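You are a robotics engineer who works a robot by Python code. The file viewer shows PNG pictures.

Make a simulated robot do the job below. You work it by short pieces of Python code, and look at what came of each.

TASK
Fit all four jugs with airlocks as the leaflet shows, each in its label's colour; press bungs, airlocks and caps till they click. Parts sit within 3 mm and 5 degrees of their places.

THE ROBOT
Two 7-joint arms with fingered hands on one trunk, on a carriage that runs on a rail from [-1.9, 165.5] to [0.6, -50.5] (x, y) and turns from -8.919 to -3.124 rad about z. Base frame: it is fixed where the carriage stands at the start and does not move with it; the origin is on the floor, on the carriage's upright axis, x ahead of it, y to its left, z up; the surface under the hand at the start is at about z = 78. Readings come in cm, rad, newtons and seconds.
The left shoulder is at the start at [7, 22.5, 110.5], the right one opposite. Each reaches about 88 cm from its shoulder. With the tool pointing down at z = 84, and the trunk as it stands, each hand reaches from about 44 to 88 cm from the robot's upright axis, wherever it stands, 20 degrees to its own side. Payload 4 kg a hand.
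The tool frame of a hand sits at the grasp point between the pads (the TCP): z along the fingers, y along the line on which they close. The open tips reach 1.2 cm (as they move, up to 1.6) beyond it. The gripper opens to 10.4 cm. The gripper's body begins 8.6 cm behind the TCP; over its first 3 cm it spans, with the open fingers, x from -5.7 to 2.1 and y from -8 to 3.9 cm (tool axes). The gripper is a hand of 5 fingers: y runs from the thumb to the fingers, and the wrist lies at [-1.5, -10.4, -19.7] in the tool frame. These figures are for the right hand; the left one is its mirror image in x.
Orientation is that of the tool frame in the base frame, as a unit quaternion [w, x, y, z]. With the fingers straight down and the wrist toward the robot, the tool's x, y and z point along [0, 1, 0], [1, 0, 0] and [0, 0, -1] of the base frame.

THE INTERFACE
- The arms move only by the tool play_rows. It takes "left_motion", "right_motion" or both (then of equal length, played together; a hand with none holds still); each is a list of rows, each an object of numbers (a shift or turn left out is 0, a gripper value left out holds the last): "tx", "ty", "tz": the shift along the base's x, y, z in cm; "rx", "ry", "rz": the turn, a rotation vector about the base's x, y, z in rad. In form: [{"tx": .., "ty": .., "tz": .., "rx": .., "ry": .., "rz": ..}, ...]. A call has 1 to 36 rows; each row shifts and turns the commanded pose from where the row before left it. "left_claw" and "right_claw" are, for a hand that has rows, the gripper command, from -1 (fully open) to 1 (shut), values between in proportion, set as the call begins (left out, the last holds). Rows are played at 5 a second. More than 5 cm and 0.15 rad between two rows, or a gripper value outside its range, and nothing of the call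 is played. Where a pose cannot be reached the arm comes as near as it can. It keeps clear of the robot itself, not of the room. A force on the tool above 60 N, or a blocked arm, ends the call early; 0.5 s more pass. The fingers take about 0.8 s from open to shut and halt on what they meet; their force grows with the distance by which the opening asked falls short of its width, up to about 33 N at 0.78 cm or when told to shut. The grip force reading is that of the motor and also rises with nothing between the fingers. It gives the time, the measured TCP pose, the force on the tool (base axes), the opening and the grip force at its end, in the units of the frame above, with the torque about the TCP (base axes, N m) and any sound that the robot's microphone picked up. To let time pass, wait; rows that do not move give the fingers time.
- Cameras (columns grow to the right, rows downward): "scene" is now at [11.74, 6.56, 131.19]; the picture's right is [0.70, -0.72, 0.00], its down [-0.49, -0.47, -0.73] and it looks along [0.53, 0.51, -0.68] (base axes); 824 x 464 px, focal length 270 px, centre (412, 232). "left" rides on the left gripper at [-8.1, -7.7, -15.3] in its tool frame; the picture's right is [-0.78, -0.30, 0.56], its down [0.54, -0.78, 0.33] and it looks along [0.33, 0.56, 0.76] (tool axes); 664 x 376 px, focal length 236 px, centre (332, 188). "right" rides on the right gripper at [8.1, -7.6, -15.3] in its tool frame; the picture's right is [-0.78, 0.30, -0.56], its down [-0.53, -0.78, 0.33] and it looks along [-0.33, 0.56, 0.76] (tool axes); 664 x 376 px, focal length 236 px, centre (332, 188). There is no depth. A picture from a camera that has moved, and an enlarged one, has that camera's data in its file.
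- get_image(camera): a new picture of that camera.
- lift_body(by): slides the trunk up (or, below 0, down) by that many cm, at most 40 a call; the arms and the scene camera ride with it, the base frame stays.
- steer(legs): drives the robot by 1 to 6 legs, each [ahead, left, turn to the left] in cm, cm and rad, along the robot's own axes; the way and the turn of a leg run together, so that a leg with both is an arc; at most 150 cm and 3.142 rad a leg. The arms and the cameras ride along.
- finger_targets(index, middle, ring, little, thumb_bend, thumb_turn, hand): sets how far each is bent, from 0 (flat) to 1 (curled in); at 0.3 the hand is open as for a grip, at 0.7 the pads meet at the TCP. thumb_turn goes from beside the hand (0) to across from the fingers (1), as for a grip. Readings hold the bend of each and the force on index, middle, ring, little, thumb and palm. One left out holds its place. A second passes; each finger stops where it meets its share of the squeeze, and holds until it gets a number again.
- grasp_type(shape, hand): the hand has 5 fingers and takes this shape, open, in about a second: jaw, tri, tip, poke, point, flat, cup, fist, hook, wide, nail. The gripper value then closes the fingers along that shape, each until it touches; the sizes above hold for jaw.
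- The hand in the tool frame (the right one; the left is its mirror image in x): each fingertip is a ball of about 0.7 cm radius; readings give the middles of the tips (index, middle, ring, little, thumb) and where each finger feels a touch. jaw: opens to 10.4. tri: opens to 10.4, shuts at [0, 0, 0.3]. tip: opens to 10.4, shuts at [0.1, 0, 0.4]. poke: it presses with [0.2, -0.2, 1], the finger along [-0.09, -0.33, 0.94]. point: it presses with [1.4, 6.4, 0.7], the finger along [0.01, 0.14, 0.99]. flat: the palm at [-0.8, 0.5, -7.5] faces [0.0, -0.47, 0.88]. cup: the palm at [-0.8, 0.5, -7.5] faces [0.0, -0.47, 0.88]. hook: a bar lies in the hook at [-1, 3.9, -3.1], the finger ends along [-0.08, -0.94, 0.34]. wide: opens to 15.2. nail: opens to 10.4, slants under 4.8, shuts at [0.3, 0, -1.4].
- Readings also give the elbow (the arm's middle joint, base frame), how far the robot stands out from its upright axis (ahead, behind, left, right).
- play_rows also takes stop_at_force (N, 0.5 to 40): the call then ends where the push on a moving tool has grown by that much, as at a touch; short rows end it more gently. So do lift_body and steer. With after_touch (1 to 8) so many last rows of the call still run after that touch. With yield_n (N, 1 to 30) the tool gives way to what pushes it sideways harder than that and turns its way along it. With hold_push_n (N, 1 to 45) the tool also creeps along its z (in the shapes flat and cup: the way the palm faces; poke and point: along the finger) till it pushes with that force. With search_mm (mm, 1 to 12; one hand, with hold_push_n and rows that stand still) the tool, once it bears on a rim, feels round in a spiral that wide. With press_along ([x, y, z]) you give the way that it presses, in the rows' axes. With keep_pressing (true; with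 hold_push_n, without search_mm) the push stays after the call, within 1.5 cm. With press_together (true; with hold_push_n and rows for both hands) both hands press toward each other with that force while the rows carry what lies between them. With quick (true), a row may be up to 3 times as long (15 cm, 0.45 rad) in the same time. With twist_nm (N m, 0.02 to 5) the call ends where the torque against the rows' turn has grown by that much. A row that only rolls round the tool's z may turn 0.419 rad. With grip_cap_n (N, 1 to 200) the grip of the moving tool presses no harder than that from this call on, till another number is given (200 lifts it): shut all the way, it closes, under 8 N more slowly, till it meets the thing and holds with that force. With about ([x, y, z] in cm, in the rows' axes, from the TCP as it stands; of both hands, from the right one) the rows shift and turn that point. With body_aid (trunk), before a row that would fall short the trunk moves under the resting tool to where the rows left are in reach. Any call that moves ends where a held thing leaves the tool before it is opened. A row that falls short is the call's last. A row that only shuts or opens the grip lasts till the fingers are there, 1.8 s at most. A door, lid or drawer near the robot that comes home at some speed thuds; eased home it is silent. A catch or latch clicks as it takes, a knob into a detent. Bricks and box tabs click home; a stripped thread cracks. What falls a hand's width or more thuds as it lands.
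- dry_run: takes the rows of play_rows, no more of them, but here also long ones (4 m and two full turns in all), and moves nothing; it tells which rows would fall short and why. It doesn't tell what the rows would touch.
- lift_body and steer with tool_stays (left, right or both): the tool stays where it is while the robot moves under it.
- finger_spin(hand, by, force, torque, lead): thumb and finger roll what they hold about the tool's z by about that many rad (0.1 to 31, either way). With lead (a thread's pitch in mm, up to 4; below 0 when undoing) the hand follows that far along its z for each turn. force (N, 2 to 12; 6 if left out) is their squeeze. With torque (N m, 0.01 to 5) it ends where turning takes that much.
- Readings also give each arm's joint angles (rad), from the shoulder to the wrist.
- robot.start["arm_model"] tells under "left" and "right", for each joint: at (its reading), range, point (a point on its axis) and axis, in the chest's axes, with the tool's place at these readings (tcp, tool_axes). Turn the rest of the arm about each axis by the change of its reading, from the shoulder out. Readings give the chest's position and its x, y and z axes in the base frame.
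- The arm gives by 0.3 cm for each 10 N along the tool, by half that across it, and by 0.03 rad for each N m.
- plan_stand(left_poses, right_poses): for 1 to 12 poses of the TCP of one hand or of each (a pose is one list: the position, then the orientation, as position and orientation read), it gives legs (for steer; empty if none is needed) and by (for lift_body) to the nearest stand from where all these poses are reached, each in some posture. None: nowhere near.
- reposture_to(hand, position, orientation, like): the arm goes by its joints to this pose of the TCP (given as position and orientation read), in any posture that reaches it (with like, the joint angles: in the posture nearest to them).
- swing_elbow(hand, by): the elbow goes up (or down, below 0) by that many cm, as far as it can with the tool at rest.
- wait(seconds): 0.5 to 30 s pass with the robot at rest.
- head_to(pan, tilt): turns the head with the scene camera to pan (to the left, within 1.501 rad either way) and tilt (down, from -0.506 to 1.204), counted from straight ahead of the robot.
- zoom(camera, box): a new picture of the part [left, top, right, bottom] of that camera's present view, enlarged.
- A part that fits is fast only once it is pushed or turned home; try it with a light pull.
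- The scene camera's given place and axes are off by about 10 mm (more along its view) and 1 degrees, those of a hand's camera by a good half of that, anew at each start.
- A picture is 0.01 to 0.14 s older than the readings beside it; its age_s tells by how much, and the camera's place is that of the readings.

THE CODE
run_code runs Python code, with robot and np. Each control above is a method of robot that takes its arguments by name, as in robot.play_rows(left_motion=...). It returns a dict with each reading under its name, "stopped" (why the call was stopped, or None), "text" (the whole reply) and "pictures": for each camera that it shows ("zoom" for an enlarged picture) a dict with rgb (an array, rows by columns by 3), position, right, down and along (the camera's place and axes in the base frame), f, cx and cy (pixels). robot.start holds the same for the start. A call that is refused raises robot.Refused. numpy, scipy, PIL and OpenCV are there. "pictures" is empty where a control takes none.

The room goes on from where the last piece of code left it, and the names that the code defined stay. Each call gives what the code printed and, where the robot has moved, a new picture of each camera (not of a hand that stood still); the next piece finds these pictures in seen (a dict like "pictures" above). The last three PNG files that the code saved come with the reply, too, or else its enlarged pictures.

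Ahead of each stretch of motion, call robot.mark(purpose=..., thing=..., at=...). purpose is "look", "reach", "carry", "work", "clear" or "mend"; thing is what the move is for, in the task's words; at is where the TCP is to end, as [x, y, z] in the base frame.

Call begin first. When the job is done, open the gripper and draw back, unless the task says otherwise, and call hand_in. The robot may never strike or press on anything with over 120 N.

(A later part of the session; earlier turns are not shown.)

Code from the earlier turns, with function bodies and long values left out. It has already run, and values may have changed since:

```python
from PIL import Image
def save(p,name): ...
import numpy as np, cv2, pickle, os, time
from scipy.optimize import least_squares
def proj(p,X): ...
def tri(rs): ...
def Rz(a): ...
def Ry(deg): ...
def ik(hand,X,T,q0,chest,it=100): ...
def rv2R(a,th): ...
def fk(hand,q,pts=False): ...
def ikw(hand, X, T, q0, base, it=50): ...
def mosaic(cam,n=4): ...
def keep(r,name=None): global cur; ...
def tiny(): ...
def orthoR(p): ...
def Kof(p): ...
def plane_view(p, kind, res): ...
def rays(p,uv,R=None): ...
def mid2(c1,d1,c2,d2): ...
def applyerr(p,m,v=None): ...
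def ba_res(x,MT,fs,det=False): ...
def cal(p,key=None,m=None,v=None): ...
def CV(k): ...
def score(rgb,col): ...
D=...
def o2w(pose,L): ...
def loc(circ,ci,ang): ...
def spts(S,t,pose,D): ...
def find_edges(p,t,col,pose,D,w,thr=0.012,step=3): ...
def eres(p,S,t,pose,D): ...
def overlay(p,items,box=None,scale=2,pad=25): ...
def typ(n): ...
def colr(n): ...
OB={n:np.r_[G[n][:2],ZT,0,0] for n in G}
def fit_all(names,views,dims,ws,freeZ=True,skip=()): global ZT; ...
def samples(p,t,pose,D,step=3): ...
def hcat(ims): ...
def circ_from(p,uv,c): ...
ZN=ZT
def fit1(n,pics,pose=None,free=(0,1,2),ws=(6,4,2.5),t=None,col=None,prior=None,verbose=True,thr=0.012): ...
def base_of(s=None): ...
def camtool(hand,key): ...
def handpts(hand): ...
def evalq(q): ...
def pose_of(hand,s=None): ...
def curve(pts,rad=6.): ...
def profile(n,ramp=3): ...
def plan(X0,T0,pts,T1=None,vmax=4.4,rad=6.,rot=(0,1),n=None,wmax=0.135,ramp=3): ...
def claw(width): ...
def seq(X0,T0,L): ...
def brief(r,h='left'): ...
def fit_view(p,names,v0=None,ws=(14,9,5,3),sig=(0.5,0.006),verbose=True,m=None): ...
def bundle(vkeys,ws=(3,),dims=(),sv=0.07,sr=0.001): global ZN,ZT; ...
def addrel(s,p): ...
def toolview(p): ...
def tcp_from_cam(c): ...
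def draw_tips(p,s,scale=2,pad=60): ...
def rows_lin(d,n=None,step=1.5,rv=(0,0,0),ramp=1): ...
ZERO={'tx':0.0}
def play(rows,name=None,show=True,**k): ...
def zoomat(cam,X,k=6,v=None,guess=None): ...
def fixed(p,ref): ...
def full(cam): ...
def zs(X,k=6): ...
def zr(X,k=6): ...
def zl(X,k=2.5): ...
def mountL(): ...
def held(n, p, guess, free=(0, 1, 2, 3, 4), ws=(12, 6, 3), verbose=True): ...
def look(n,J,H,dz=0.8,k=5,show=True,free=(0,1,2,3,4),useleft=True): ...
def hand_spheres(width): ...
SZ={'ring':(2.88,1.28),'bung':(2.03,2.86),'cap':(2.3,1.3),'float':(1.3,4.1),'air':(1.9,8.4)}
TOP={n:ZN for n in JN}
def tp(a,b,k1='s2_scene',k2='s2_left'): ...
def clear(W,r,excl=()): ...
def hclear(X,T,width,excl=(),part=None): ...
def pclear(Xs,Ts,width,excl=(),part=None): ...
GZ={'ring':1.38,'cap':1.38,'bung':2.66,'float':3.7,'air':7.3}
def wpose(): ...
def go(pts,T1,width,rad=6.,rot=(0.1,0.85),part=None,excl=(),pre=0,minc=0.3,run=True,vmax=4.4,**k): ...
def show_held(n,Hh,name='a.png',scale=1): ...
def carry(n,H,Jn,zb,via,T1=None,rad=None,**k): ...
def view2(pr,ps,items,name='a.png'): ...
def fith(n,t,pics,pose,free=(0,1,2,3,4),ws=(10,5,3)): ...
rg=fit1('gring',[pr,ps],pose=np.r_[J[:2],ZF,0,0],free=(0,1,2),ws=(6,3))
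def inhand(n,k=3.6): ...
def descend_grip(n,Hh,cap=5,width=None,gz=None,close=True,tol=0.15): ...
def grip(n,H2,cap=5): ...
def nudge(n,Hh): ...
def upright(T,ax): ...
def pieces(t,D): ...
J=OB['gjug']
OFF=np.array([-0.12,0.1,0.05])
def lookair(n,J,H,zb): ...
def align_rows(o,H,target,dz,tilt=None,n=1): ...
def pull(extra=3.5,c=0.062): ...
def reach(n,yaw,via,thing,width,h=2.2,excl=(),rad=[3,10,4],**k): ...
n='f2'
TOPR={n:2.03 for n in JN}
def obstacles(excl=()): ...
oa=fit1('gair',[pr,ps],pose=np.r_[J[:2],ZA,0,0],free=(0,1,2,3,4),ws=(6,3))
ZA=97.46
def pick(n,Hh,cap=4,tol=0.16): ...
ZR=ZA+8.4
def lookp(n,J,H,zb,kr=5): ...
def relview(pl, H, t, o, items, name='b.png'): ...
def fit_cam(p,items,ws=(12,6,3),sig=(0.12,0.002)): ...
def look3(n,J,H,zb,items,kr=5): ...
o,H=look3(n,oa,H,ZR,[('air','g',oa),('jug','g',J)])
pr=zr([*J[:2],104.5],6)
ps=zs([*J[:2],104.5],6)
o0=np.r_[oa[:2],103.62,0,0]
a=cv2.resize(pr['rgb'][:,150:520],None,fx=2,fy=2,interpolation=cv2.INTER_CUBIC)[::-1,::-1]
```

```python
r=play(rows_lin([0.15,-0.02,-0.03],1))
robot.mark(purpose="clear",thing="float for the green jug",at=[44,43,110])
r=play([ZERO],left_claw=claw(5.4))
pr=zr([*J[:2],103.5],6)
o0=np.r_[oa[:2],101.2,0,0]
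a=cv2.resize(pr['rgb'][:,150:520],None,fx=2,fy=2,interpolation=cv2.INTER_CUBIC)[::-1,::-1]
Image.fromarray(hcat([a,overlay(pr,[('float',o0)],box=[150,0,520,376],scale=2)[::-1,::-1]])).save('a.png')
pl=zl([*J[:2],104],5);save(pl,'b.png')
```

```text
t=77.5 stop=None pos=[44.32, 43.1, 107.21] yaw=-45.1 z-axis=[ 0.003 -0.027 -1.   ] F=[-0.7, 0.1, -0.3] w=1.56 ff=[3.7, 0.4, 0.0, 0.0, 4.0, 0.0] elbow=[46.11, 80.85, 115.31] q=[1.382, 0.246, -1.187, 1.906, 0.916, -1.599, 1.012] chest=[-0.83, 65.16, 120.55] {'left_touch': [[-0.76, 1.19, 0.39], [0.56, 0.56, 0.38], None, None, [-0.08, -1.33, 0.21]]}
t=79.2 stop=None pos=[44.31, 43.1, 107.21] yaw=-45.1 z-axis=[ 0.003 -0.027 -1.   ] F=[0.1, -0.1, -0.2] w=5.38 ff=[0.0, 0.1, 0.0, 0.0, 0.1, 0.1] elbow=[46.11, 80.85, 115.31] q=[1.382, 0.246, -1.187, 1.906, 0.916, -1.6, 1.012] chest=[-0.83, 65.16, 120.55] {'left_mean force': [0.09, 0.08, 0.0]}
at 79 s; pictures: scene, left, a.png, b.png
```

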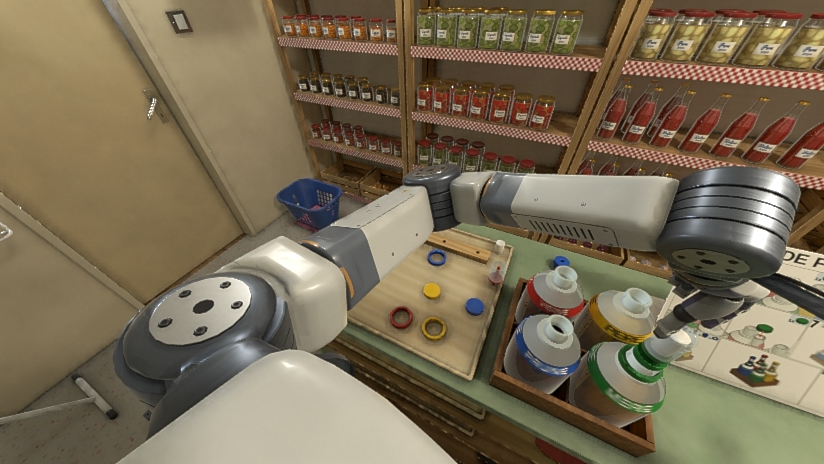

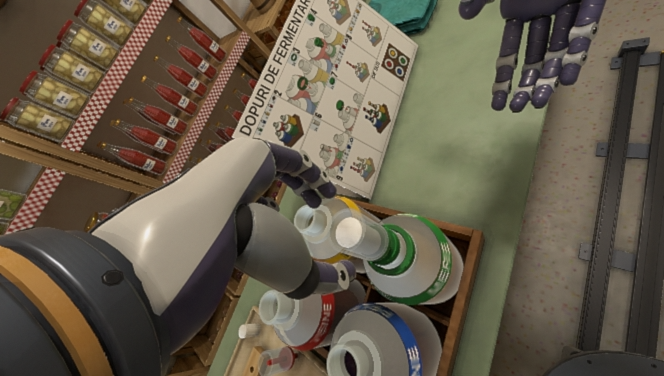

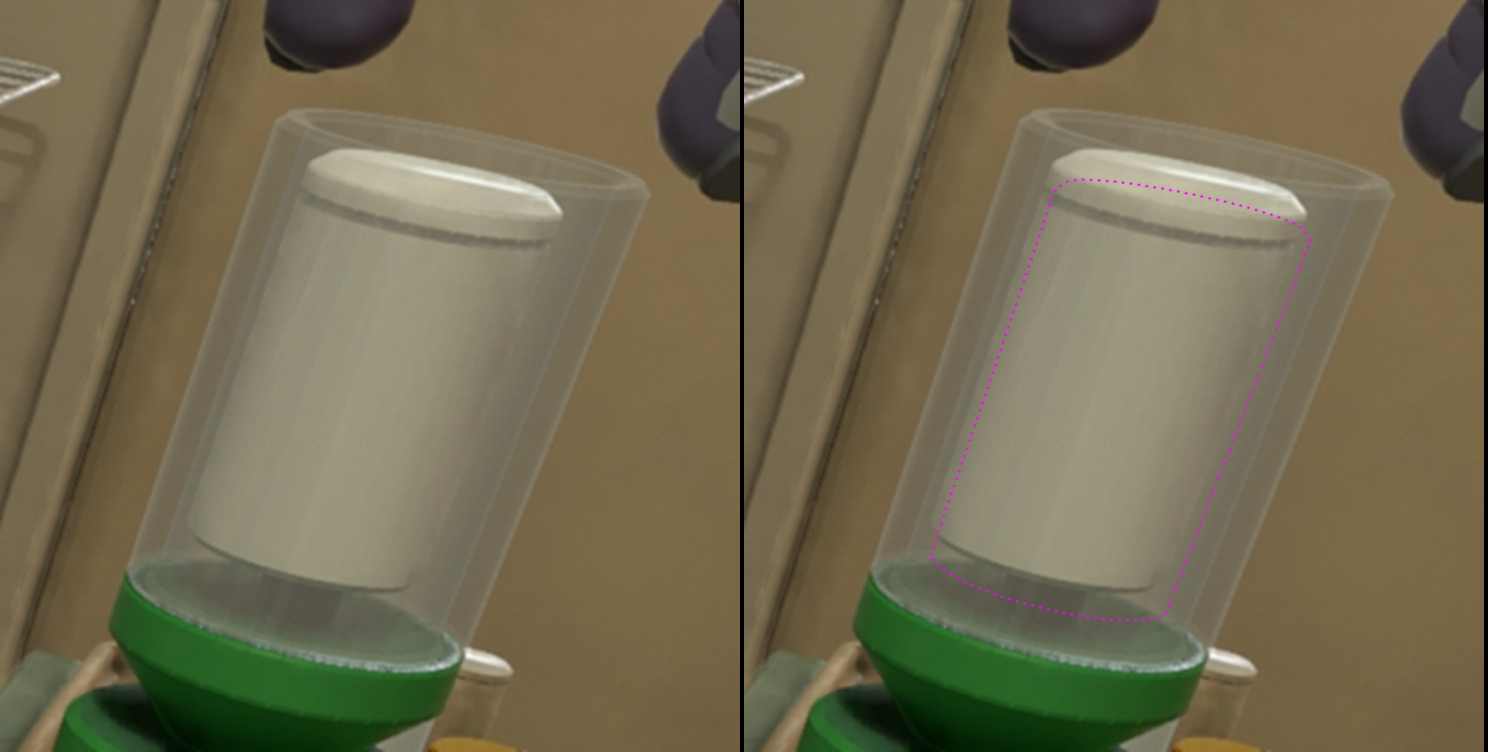

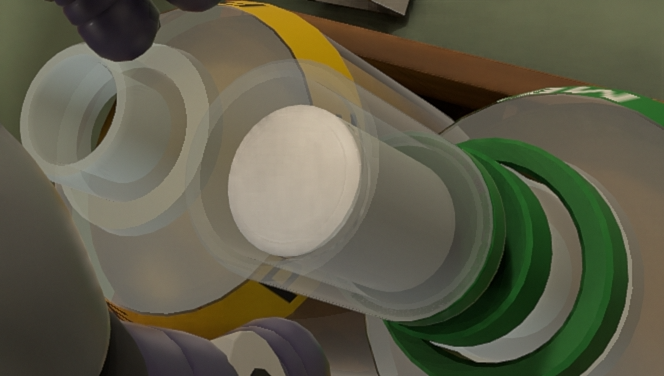

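```python
n='gcap';GZ['cap']=1.39;GZ['ring']=1.38
Hh=reach(n,0,lambda X0,P:[[*X0[:2],110.5],[49,68,106],[P[0],P[1],89]],'green cap',5.4,rad=[2.5,10,4],rot=(0.12,0.85),minc=0.15,h=1.9)
show_held(n,Hh)
```

```text
rows 22 clearance (0.91, 'gjugtop/12', 0) every row is in reach
t=84.1 stop=None pos=[55.2, 113.73, 81.91] yaw=-0.1 z-axis=[-0.003  0.003 -1.   ] F=[-0.7, -0.1, 0.0] w=5.36 ff=[0.1, 0.1, 0.0, 0.0, 0.0, 0.0] elbow=[21.08, 117.41, 123.02] q=[0.684, 1.723, -1.431, 1.627, 1.183, -0.218, 0.623] chest=[-0.77, 65.02, 120.42] 
gcap in tool [-0.089 -0.274  3.334] raw [-0.126 -0.31   3.253]  world-reading [-0.051  0.053 -0.017]
at 84 s; pictures: scene, left, a.png
```

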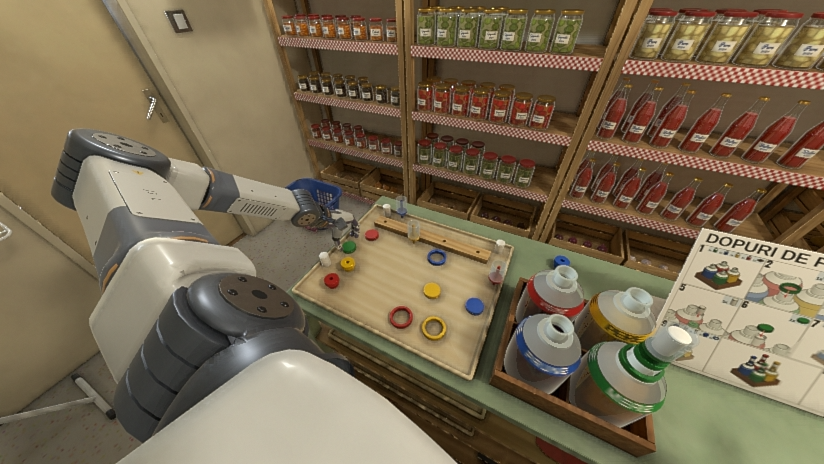

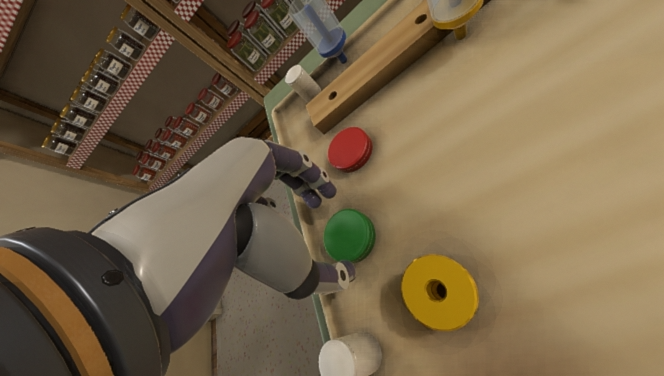

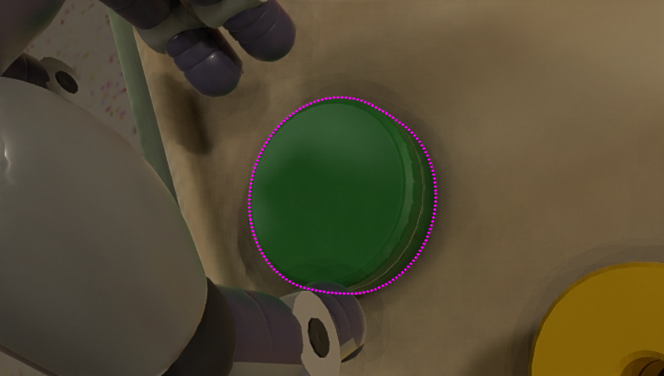

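```python
OFF=np.array([-0.13,0.05,0.0])
def grip(n,H2,cap=4):
    t=typ(n);r=play([ZERO],left_claw=1,grip_cap_n=cap,show=False)
    if r['left_finger forces'][4]<cap*0.5: r=keep(robot.wait(seconds=0.5))
    brief(r);print(r['left_fingertips'])
    pl=zl(OB[n][:3]+[0,0,SZ[t][1]/2],3.6 if t!='air' else 2.6);addrel(cur,pl)
    return held(n,pl,(H2['pos'],[0,0]))
Hh,pl=inhand(n)
H=pick(n,Hh,tol=0.22);show_held(n,H)
```

```text
gcap in tool [-0.103 -0.293  3.308] raw [-0.127 -0.316  3.256]  world-reading [-0.033  0.067 -0.043]
gcap in tool [ 0.18  -0.32   1.356] raw [ 0.202 -0.299  1.398]  world-reading [ 0.007 -0.008  0.034]
t=86.1 stop=None pos=[55.16, 113.58, 79.91] yaw=-0.1 z-axis=[-0.001  0.001 -1.   ] F=[-0.3, -0.1, 0.2] w=4.22 ff=[1.1, 2.1, 0.0, 0.0, 3.0, 0.0] elbow=[21.86, 117.01, 121.98] q=[0.696, 1.684, -1.477, 1.6, 1.052, -0.195, 0.747] chest=[-0.77, 65.01, 120.42] {'left_mean force': [0.08, 0.01, -0.11], 'left_touch': [[-0.75, 2.2, 0.47], [0.75, 2.22, 0.41], None, None, [0.02, -2.28, 0.29]]}
[[-0.9, 2.66, 0.39], [0.9, 2.74, 0.39], [2.53, -0.79, -5.86], [3.56, -0.74, -6.33], [0.02, -2.91, 0.3]]
gcap in tool [ 0.131 -0.046  1.387] axis tilt deg [ 1.711 -1.058] n 190 med 0.26
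at 86 s; pictures: scene, left, a.png
```

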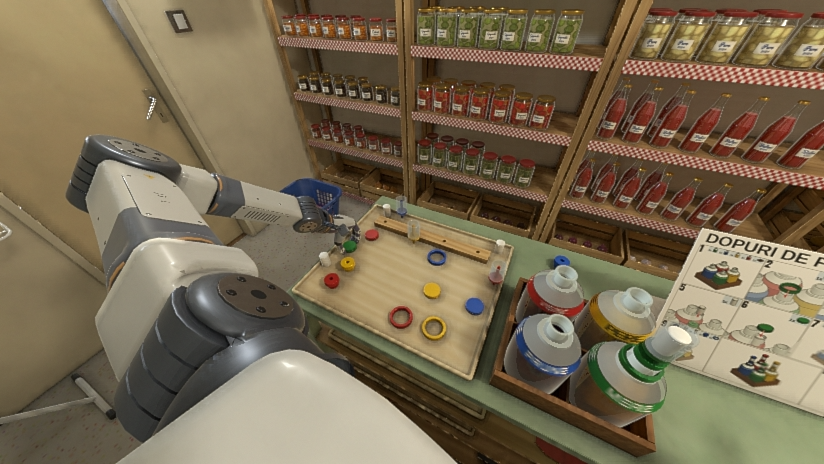

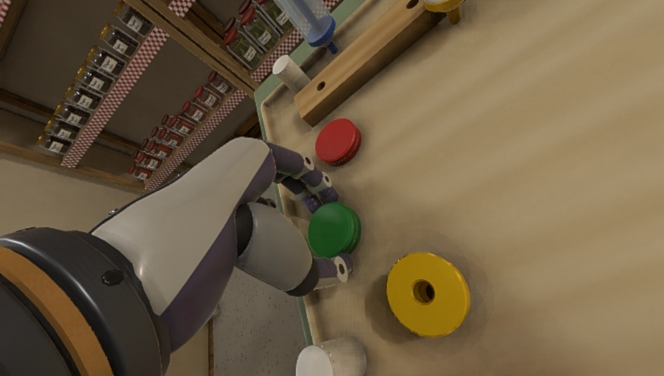

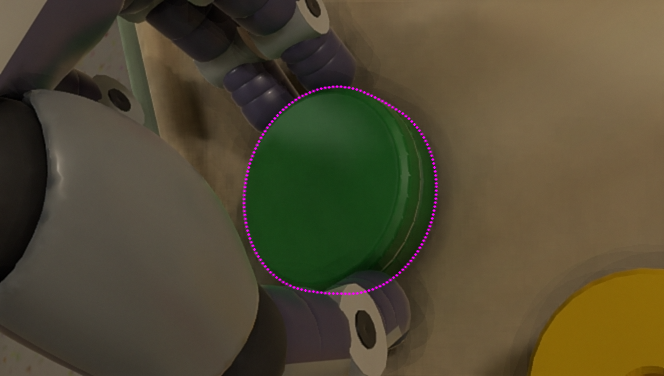

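```python
def shifted(p,t):
    q=dict(p);q['position']=np.array(p['position'])+t;return q
def register(p,items,ws=(10,5,3),sig=0.2,t0=None):
    t=np.zeros(3) if t0 is None else np.array(t0);c0=t.copy()
    for w in ws:
        c=shifted(p,t);E=[(ty,po,find_edges(c,ty,col,po,D,w,step=4)) for ty,col,po in items];E=[(S,spts(S,ty,po,D)) for ty,po,S in E if len(S)>10]
        X=np.vstack([e[1] for e in E]);S=np.vstack([e[0] for e in E])
        f=lambda t:np.r_[((proj(shifted(p,t),X)-S[:,6:8])*S[:,8:10]).sum(1),(t-c0)/sig]
        rho=lambda z,k=len(S),c_=max(0.6,w/5)**2:np.array([np.r_[c_*np.log1p(z[:k]/c_),z[k:]*3],np.r_[1/(1+z[:k]/c_),np.full(len(z)-k,3.)],np.r_[-1/c_/(1+z[:k]/c_)**2,np.zeros(len(z)-k)]])
        s=least_squares(f,t,loss=rho);t=s.x
    return t,round(float(np.median(np.abs(s.fun))),2)
def look3(n,J,H,zb,items,kr=5,t=None,usescene=True):
    XL,TL=wpose();P=XL+TL@H['pos'];t=t or typ(n);mid=np.r_[J[:2],(P[2]+ZN-5)/2+1]
    tr,er=register(zr(mid,3),items);ts,es=register(zs(mid,3.5),items);print('reg right',tr,er,'scene',ts,es)
    dz=2.5 if t=='air' else 0.3
    pr=shifted(zr(P+[0,0,dz],kr if t!='air' else 4),tr);ps=shifted(zs(P+[0,0,dz],6 if t!='air' else 5),ts);pl=zl(P+[0,0,-1.5 if t!='air' else 2],2.6);addrel(cur,pl)
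    H2=held(n,pl,(H['pos'],H['o'][3:]));pc=fit_cam(pl,items);X,T=tcp_from_cam(pc);ax=T@H2['ax'];g=np.r_[X+T@H2['pos'],-ax[1],ax[0]]
    o=fit1(n,[pr,pc]+[ps]*usescene,pose=g,free=(0,1,2,3,4),ws=(10,5,3),prior=[2,2,2,20,20],t=t)
    print('offset',o[:3]-[*J[:2],zb],'left cam only',g[:3]-[*J[:2],zb],np.degrees(g[3:]))
    it=[(t,o)]+[(a,c) for a,b,c in items if a not in('jug','ring')]
    Image.fromarray(hcat([overlay(pr,it,box=[100,0,564,376],scale=1)[::-1,::-1],overlay(ps,it,box=[190,44,640,420],scale=1),overlay(pc,it,box=[130,0,600,376],scale=1)])).save('a.png')
    return o,H2
robot.mark(purpose="carry",thing="green cap",at=[43.9,42.8,106.6])
r=carry(n,H,'gjug',ZR+0.8,lambda X0,t:[[*X0[:2],89],[49,68,107],[t[0]+0.3,t[1]+1,110]],rad=[4,10,2.5],rot=(0.15,0.85),excl=[n])
IT=[('air','g',oa),('jug','g',J),('ring','g',rg)]
o,H=look3(n,oa,H,ZR,IT)
```

```text
rows 22 clearance (0.81, 'gjugtop/37', 21) every row is in reach
t=91.1 stop=None pos=[43.61, 42.46, 108.33] yaw=-45.0 z-axis=[-0.    -0.004 -1.   ] F=[0.2, -0.3, 0.2] w=3.85 ff=[1.7, 1.9, 0.1, 0.0, 3.5, 0.0] elbow=[46.0, 79.55, 115.7] q=[1.405, 0.206, -1.175, 1.878, 0.935, -1.646, 1.011] chest=[-0.77, 65.19, 120.5] {'left_touch': [[-0.82, 2.08, 0.43], [0.82, 2.23, 0.31], None, None, [0.19, -2.3, 0.39]]}
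reg right [-0.012  0.054  0.035] 0.51 scene [ 0.079 -0.067  0.066] 0.73
gcap in tool [ 0.241 -0.021  1.54 ] axis tilt deg [0.181 0.365] n 129 med 0.13
left cam corr [-0.118 -0.006 -0.116] [-0.028 -0.077 -0.01 ] med 0.8 453
gcap [ 43.72   42.819 106.733] tilt [-1.334  0.552] n [129, 127, 183] med 0.59
offset [-0.009 -0.028  0.873] left cam only [ 0.079 -0.032  0.675] [-0.116  0.425]
at 91 s; pictures: scene, left, a.png
```

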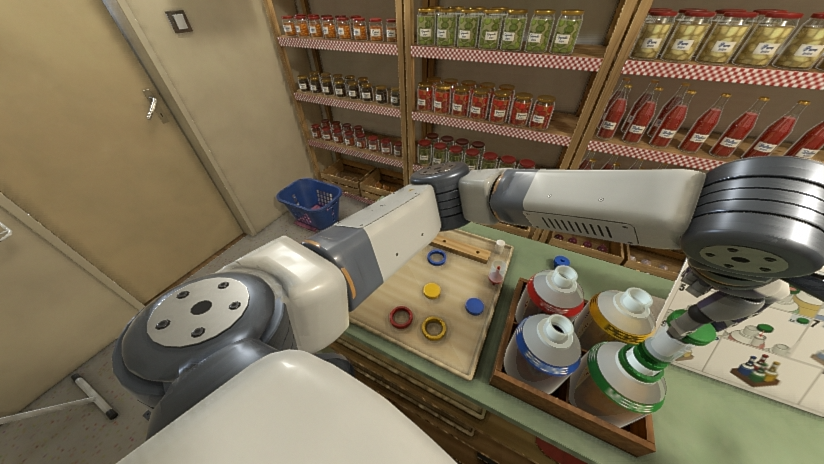

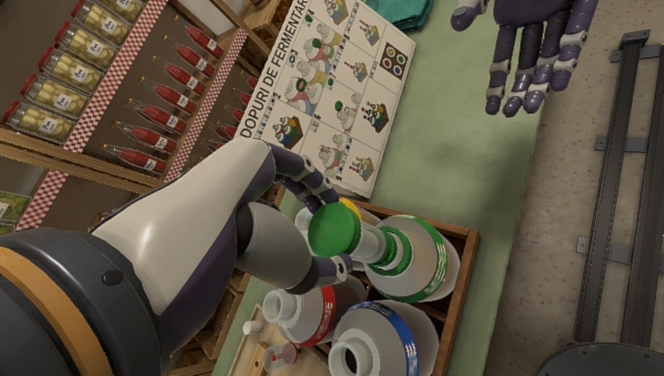

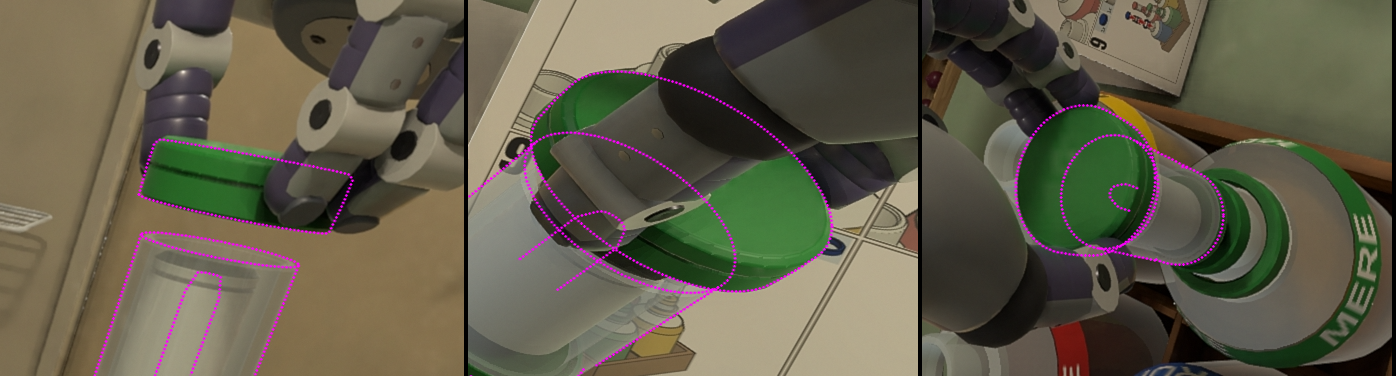

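```python
D.update(capH=1.4,capc=0.2,capR=2.29,capR2=2.22);SZ['cap']=(2.3,1.4)
robot.mark(purpose="work",thing="green cap",at=[43.7,42.5,106.6])
r=play(rows_lin([0.02,0.03,-0.55],1)+rows_lin([0,0,-0.85],3,ramp=0),stop_at_force=3)
o,H=look3(n,oa,H,ZR,IT)
```

```text
t=92.4 stop=None pos=[43.84, 42.57, 106.69] yaw=-45.0 z-axis=[-0.002 -0.005 -1.   ] F=[-0.2, -0.6, -0.3] w=4.02 ff=[1.7, 1.6, 0.0, 0.0, 3.6, 0.0] elbow=[46.08, 79.72, 114.84] q=[1.379, 0.215, -1.19, 1.887, 0.909, -1.627, 1.014] chest=[-0.73, 64.95, 120.51] {'left_touch': [[-0.76, 2.09, 0.38], [0.87, 2.06, 0.35], None, None, [0.16, -2.37, 0.31]]}
reg right [-0.02  -0.052 -0.018] 0.64 scene [ 0.09  -0.091 -0.003] 0.79
gcap in tool [ 0.081 -0.15   1.364] axis tilt deg [2.619 0.676] n 136 med 0.18
left cam corr [-0.03  -0.026 -0.106] [ 0.054 -0.005 -0.014] med 0.76 489
gcap [ 43.665  42.83  105.233] tilt [-4.971  2.666] n [114, 127, 168] med 0.61
offset [-0.064 -0.017 -0.627] left cam only [-0.051 -0.017 -0.665] [-1.619  2.449]
at 92 s; pictures: scene, left, a.png
```

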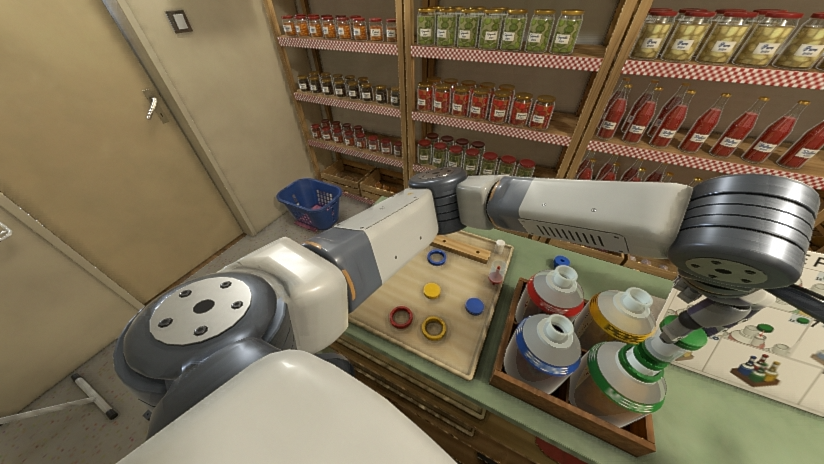

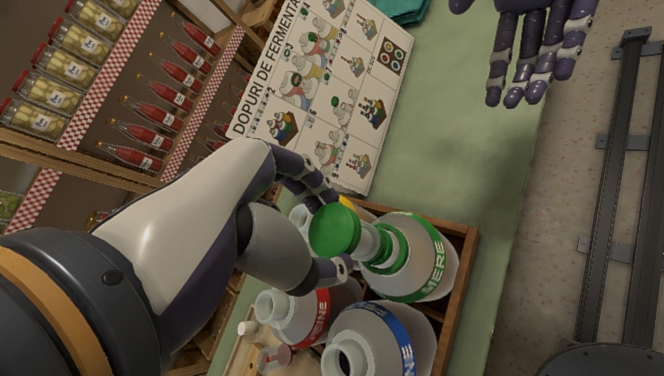

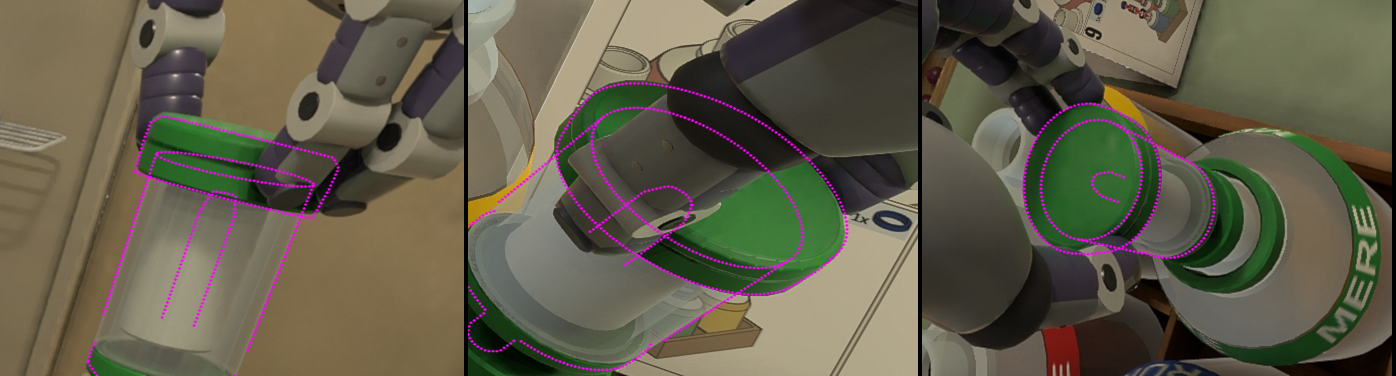

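```python
pr=zr([*J[:2],105.5],6);ps=zs([*J[:2],105.5],6);pl=zl([*J[:2],105.5],6)
o0=np.r_[oa[:2],105.2,0,0]
a=cv2.resize(pr['rgb'][60:320,150:520],None,fx=2,fy=2,interpolation=cv2.INTER_CUBIC)[::-1,::-1]
Image.fromarray(hcat([a,overlay(pr,[('cap',o0)],box=[150,60,520,320],scale=2)[::-1,::-1]])).save('a.png')
Image.fromarray(hcat([ps['rgb'][44:420,190:640],pl['rgb'][:,120:560]])).save('b.png')
```

```text
at 92 s; pictures: a.png, b.png
```

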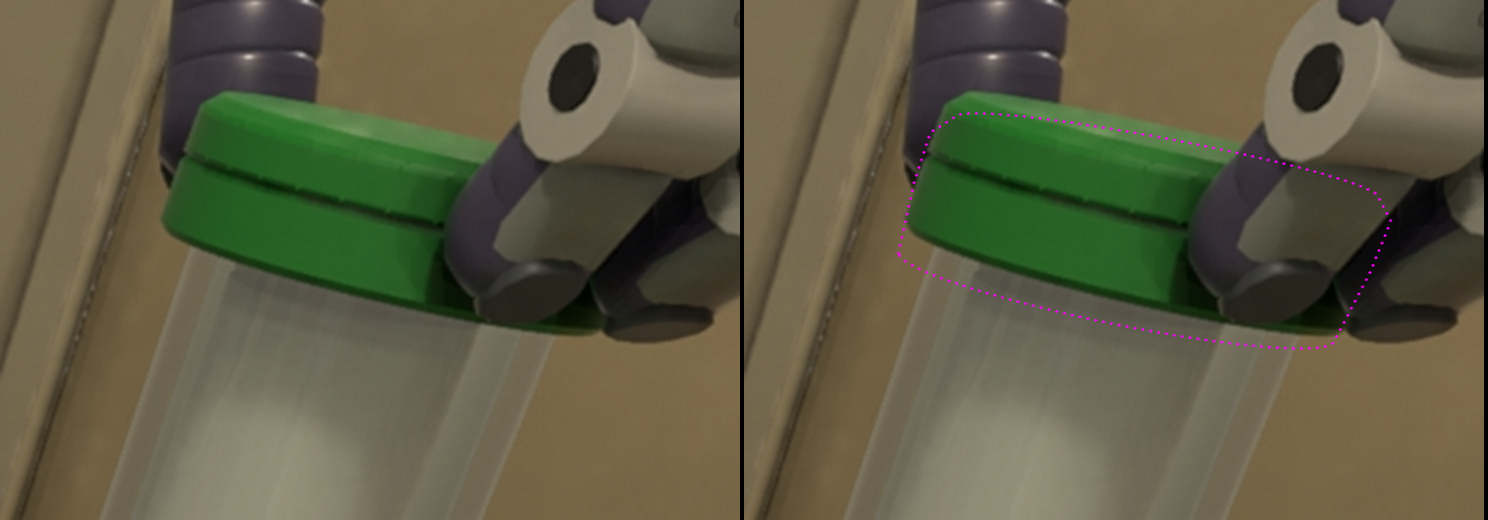

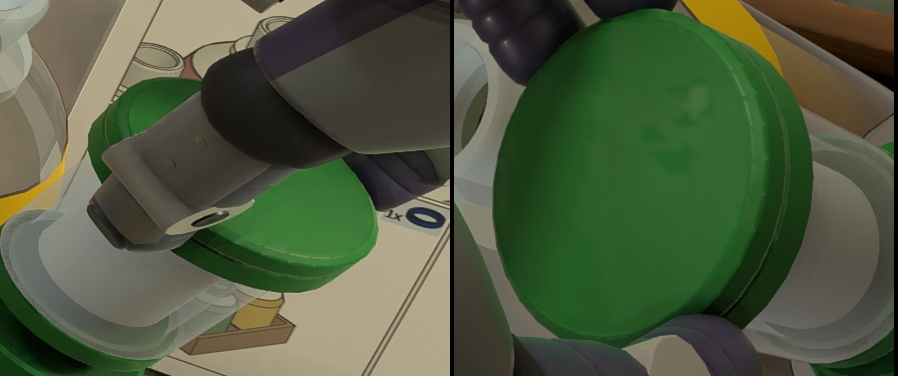

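```python
r=play([ZERO]+rows_lin([0,0,-1.15],5,ramp=0)+[ZERO,ZERO],left_claw=1,grip_cap_n=14,stop_at_force=16)
def capview(J,z=105.05,name='a.png'):
    pr=zr([*J[:2],105.5],6);ps=zs([*J[:2],105.5],6);o0=np.r_[J[:2],z,0,0]
    Image.fromarray(hcat([overlay(pr,[('cap',o0)],box=[130,30,540,340],scale=1.5)[::-1,::-1],overlay(ps,[('cap',o0)],box=[190,0,640,464],scale=1)])).save(name)
capview(oa)
```

```text
t=94.2 stop=None pos=[43.85, 42.58, 106.24] yaw=-44.8 z-axis=[ 0.003 -0.012 -1.   ] F=[-1.2, -1.0, 11.3] w=3.75 ff=[6.5, 7.9, 0.0, 0.0, 14.9, 0.0] elbow=[45.64, 79.82, 114.38] q=[1.367, 0.22, -1.199, 1.894, 0.892, -1.616, 1.016] chest=[-0.81, 65.2, 120.5] {'left_mean force': [-0.71, -0.24, 12.24], 'left_touch': [[-0.81, 2.05, 0.3], [0.96, 2.12, 0.32], None, None, [0.1, -2.31, 0.3]], 'heard': 'snap'}
at 94 s; pictures: scene, left, a.png
```

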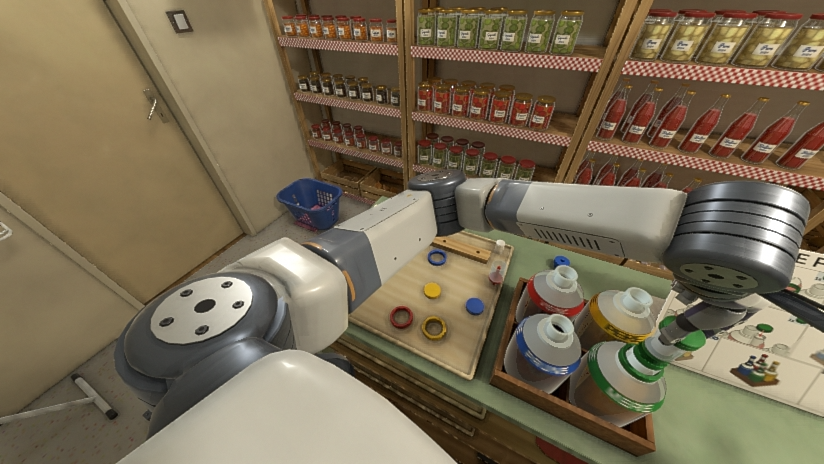

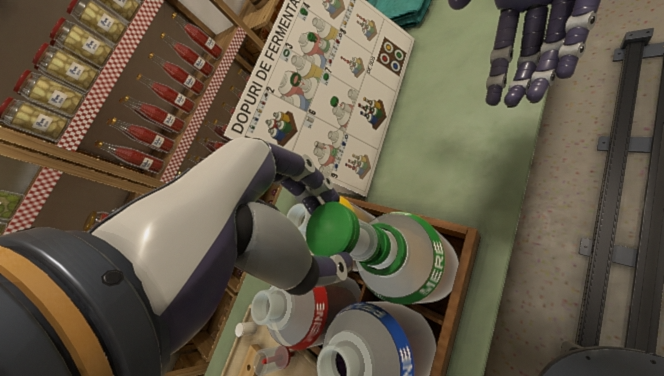

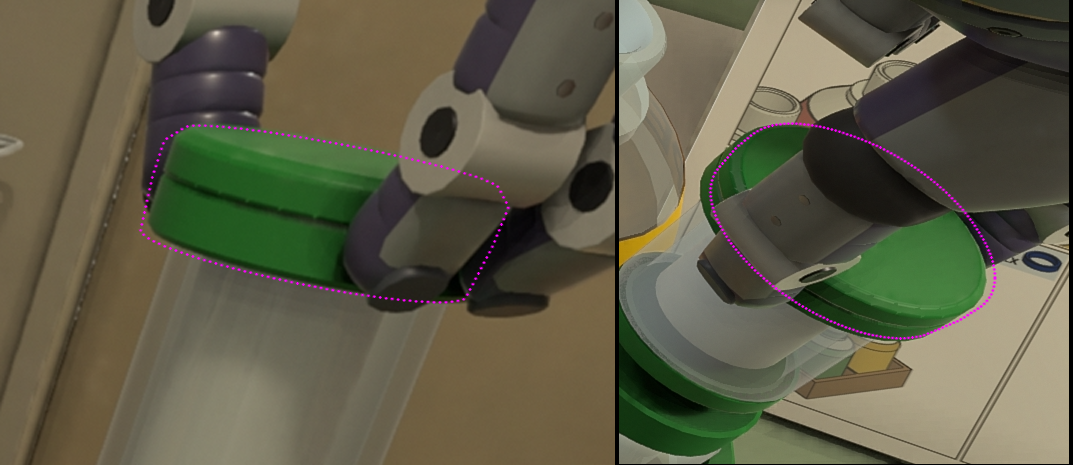

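```python
r=pull()
capview(oa)
TOP['gjug']=106.5;TOPR['gjug']=2.3
if r['left_mean force'][2]<-1.5:
    robot.mark(purpose="clear",thing="green cap",at=[43.8,42.6,110])
    r=play([ZERO],left_claw=claw(6.6),show=False)
    n='rring'
    Hh=reach(n,-45,lambda X0,P:[[*X0[:2],111],[46,66,104],[P[0],P[1],88]],'red ring',6.6,rad=[2.5,10,4],minc=0.15,h=1.9)
    show_held(n,Hh,'b.png')
    pr=zr([*J[:2],101],3.2);Image.fromarray(pr['rgb'][::-1,::-1]).save('c.png')
```

```text
t=95.4 stop=None pos=[43.85, 42.7, 106.34] yaw=-44.8 z-axis=[-0.003 -0.003 -1.   ] F=[-0.8, -1.0, -2.1] w=3.68 ff=[6.4, 6.6, 0.1, 0.0, 13.4, 0.1] elbow=[45.85, 80.01, 114.52] q=[1.372, 0.216, -1.194, 1.89, 0.902, -1.625, 1.014] chest=[-0.64, 65.01, 120.44] {'left_mean force': [-1.63, -1.05, -0.84], 'left_touch': [[-0.79, 2.12, 0.41], [0.86, 2.02, 0.35], None, None, [0.11, -2.42, 0.28]]}
at 95 s; pictures: scene, a.png
```

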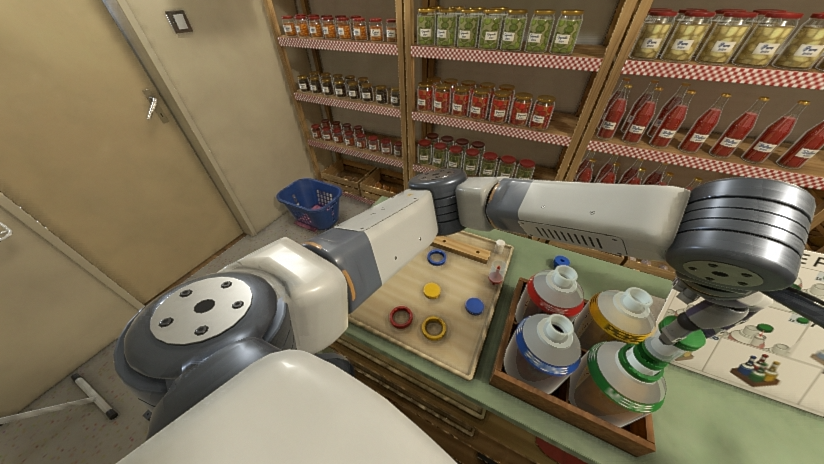

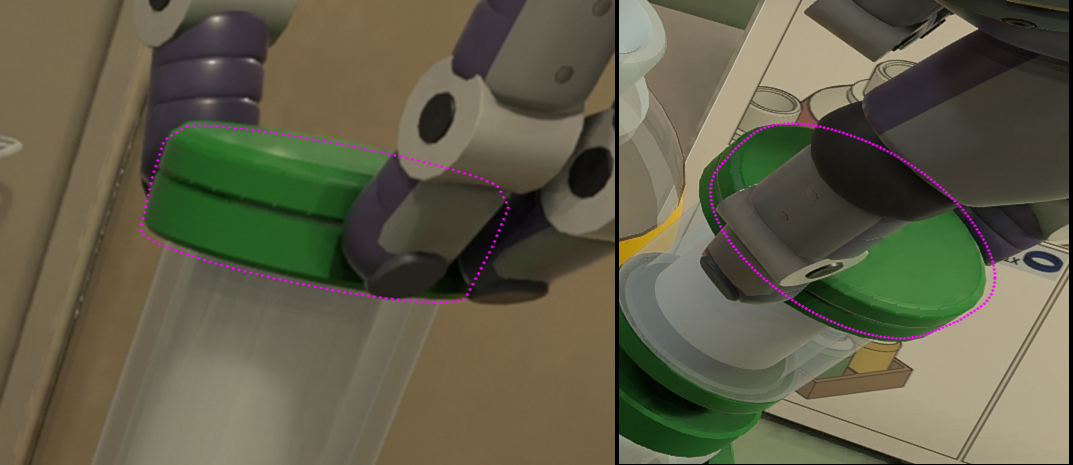

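```python
r=play(rows_lin([0,0,0.15],1)+[ZERO,ZERO])
if r['left_mean force'][2]<-1.5:
    robot.mark(purpose="clear",thing="green cap",at=[43.8,42.6,110])
    r=play([ZERO],left_claw=claw(6.6),show=False)
    n='rring'
    Hh=reach(n,-45,lambda X0,P:[[*X0[:2],111],[46,66,104],[P[0],P[1],88]],'red ring',6.6,rad=[2.5,10,4],minc=0.15,h=1.9)
    show_held(n,Hh,'b.png')
    pr=zr([*J[:2],101],3.2);Image.fromarray(pr['rgb'][::-1,::-1]).save('c.png')
```

```text
t=96.1 stop=None pos=[43.59, 42.68, 106.41] yaw=-44.7 z-axis=[-0.003 -0.003 -1.   ] F=[-1.1, -0.5, -4.2] w=3.68 ff=[6.4, 6.1, 0.1, 0.0, 12.9, 0.0] elbow=[45.78, 79.69, 114.49] q=[1.374, 0.215, -1.192, 1.888, 0.902, -1.628, 1.016] chest=[-0.6, 65.01, 120.44] {'left_mean force': [-0.74, -0.33, -3.58], 'left_touch': [[-0.77, 2.04, 0.37], [0.78, 2.08, 0.37], None, None, [0.14, -2.33, 0.3]]}
rows 17 clearance (0.82, 'gjugtop/6', 0) every row is in reach
t=102.9 stop=None pos=[41.57, 86.55, 82.2] yaw=-45.0 z-axis=[ 0.  0. -1.] F=[0.0, 0.1, -0.2] w=6.66 ff=[0.0, 0.0, 0.1, 0.1, 0.0, 0.1] elbow=[22.65, 117.12, 121.38] q=[0.621, 1.648, -1.424, 2.285, 0.459, -0.387, 0.806] chest=[-0.66, 65.14, 120.77] 
rring in tool [-0.284 -0.414  3.616] raw [-0.297 -0.427  3.586]  world-reading [-0.083  0.002 -0.025]
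at 103 s; pictures: scene, left, b.png, c.png
```

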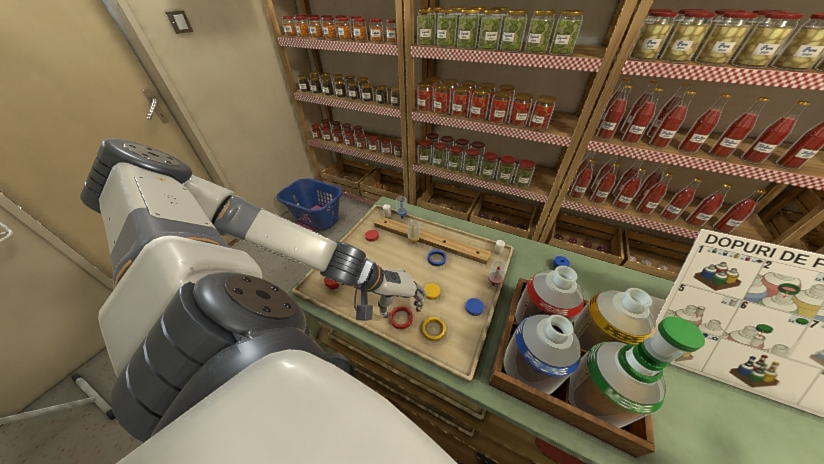

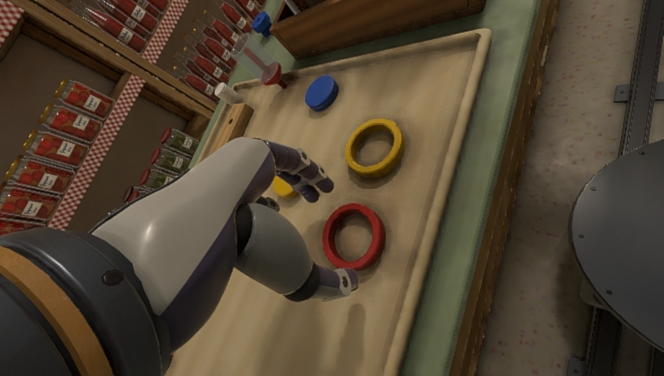

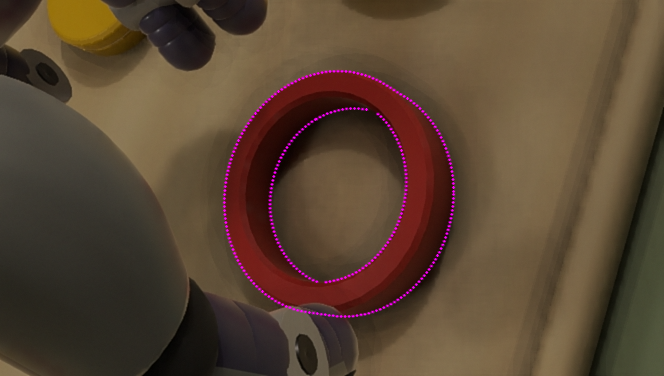

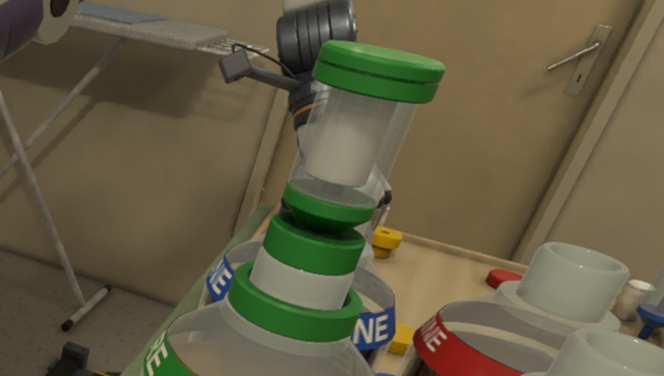

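```python
H=pick(n,Hh,tol=0.22);show_held(n,H)
```

```text
rring in tool [-0.042 -0.147  1.378] raw [-0.025 -0.13   1.412]  world-reading [-0.056  0.03   0.027]
t=105.2 stop=None pos=[41.16, 86.53, 79.93] yaw=-45.0 z-axis=[ 0.003  0.003 -1.   ] F=[0.4, -0.6, 0.4] w=5.23 ff=[1.5, 1.3, 0.0, 0.0, 3.0, 0.1] elbow=[23.25, 116.74, 120.12] q=[0.606, 1.606, -1.47, 2.248, 0.311, -0.377, 0.92] chest=[-0.66, 65.14, 120.77] {'left_mean force': [0.31, -0.12, 0.19], 'left_touch': [[-0.88, 2.67, 0.37], [0.57, 2.7, 0.34], None, None, [-0.02, -2.87, 0.31]]}
[[-0.86, 3.27, 0.45], [0.91, 3.27, 0.42], [2.5, -0.64, -5.71], [3.6, -0.87, -6.39], [-0.01, -3.52, 0.28]]
rring in tool [-0.063 -0.147  1.376] axis tilt deg [0.603 0.12 ] n 362 med 0.31
at 105 s; pictures: scene, left, a.png
```

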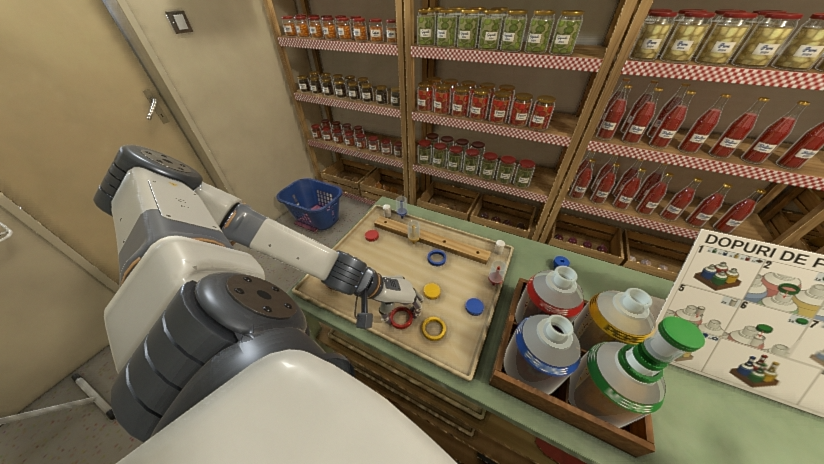

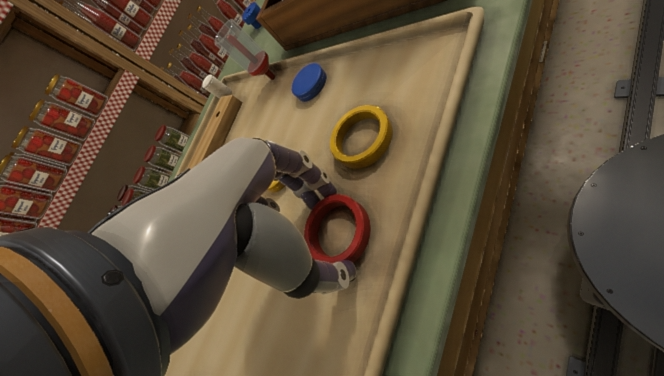

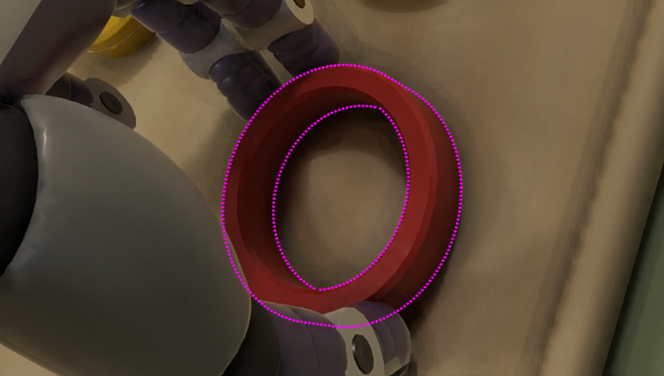

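```python
J=OB['rjug']
robot.mark(purpose="carry",thing="red ring",at=[56.3,55.5,96.4])
r=carry(n,H,'rjug',ZN+0.9,lambda X0,t:[[*X0[:2],88],[51,70,102],[t[0]-0.3,t[1]+1,102.3]],rad=[4,8,2.5],excl=[n])
IT=[('jug','r',J)]
o,H=look3(n,J,H,ZN,IT)
```

```text
rows 14 clearance (1.02, 'rjugtop/31', 13) every row is in reach
t=108.5 stop=None pos=[56.28, 55.53, 100.11] yaw=-45.0 z-axis=[ 0.002  0.005 -1.   ] F=[-0.9, 0.6, -0.6] w=5.13 ff=[2.4, 1.6, 0.0, 0.0, 3.6, 0.0] elbow=[44.02, 94.4, 110.71] q=[1.192, 0.623, -1.11, 1.862, 0.948, -1.353, 0.634] chest=[-0.73, 65.09, 120.5] {'left_touch': [[-0.76, 2.74, 0.45], [0.61, 2.69, 0.37], None, None, [-0.01, -2.87, 0.36]]}
reg right [-0.107 -0.093 -0.006] 0.75 scene [0.004 0.016 0.168] 0.25
rring in tool [-0.046 -0.022  1.505] axis tilt deg [ 1.074 -0.452] n 263 med 0.24
left cam corr [-0.087 -0.013 -0.03 ] [-0.009 -0.005 -0.012] med 0.35 329
rring [56.053 55.585 98.659] tilt [-0.715  1.136] n [146, 272, 219] med 0.26
offset [-0.063 -0.051  0.807] left cam only [ 0.026 -0.061  0.673] [-0.888  0.225]
at 109 s; pictures: scene, left, a.png
```

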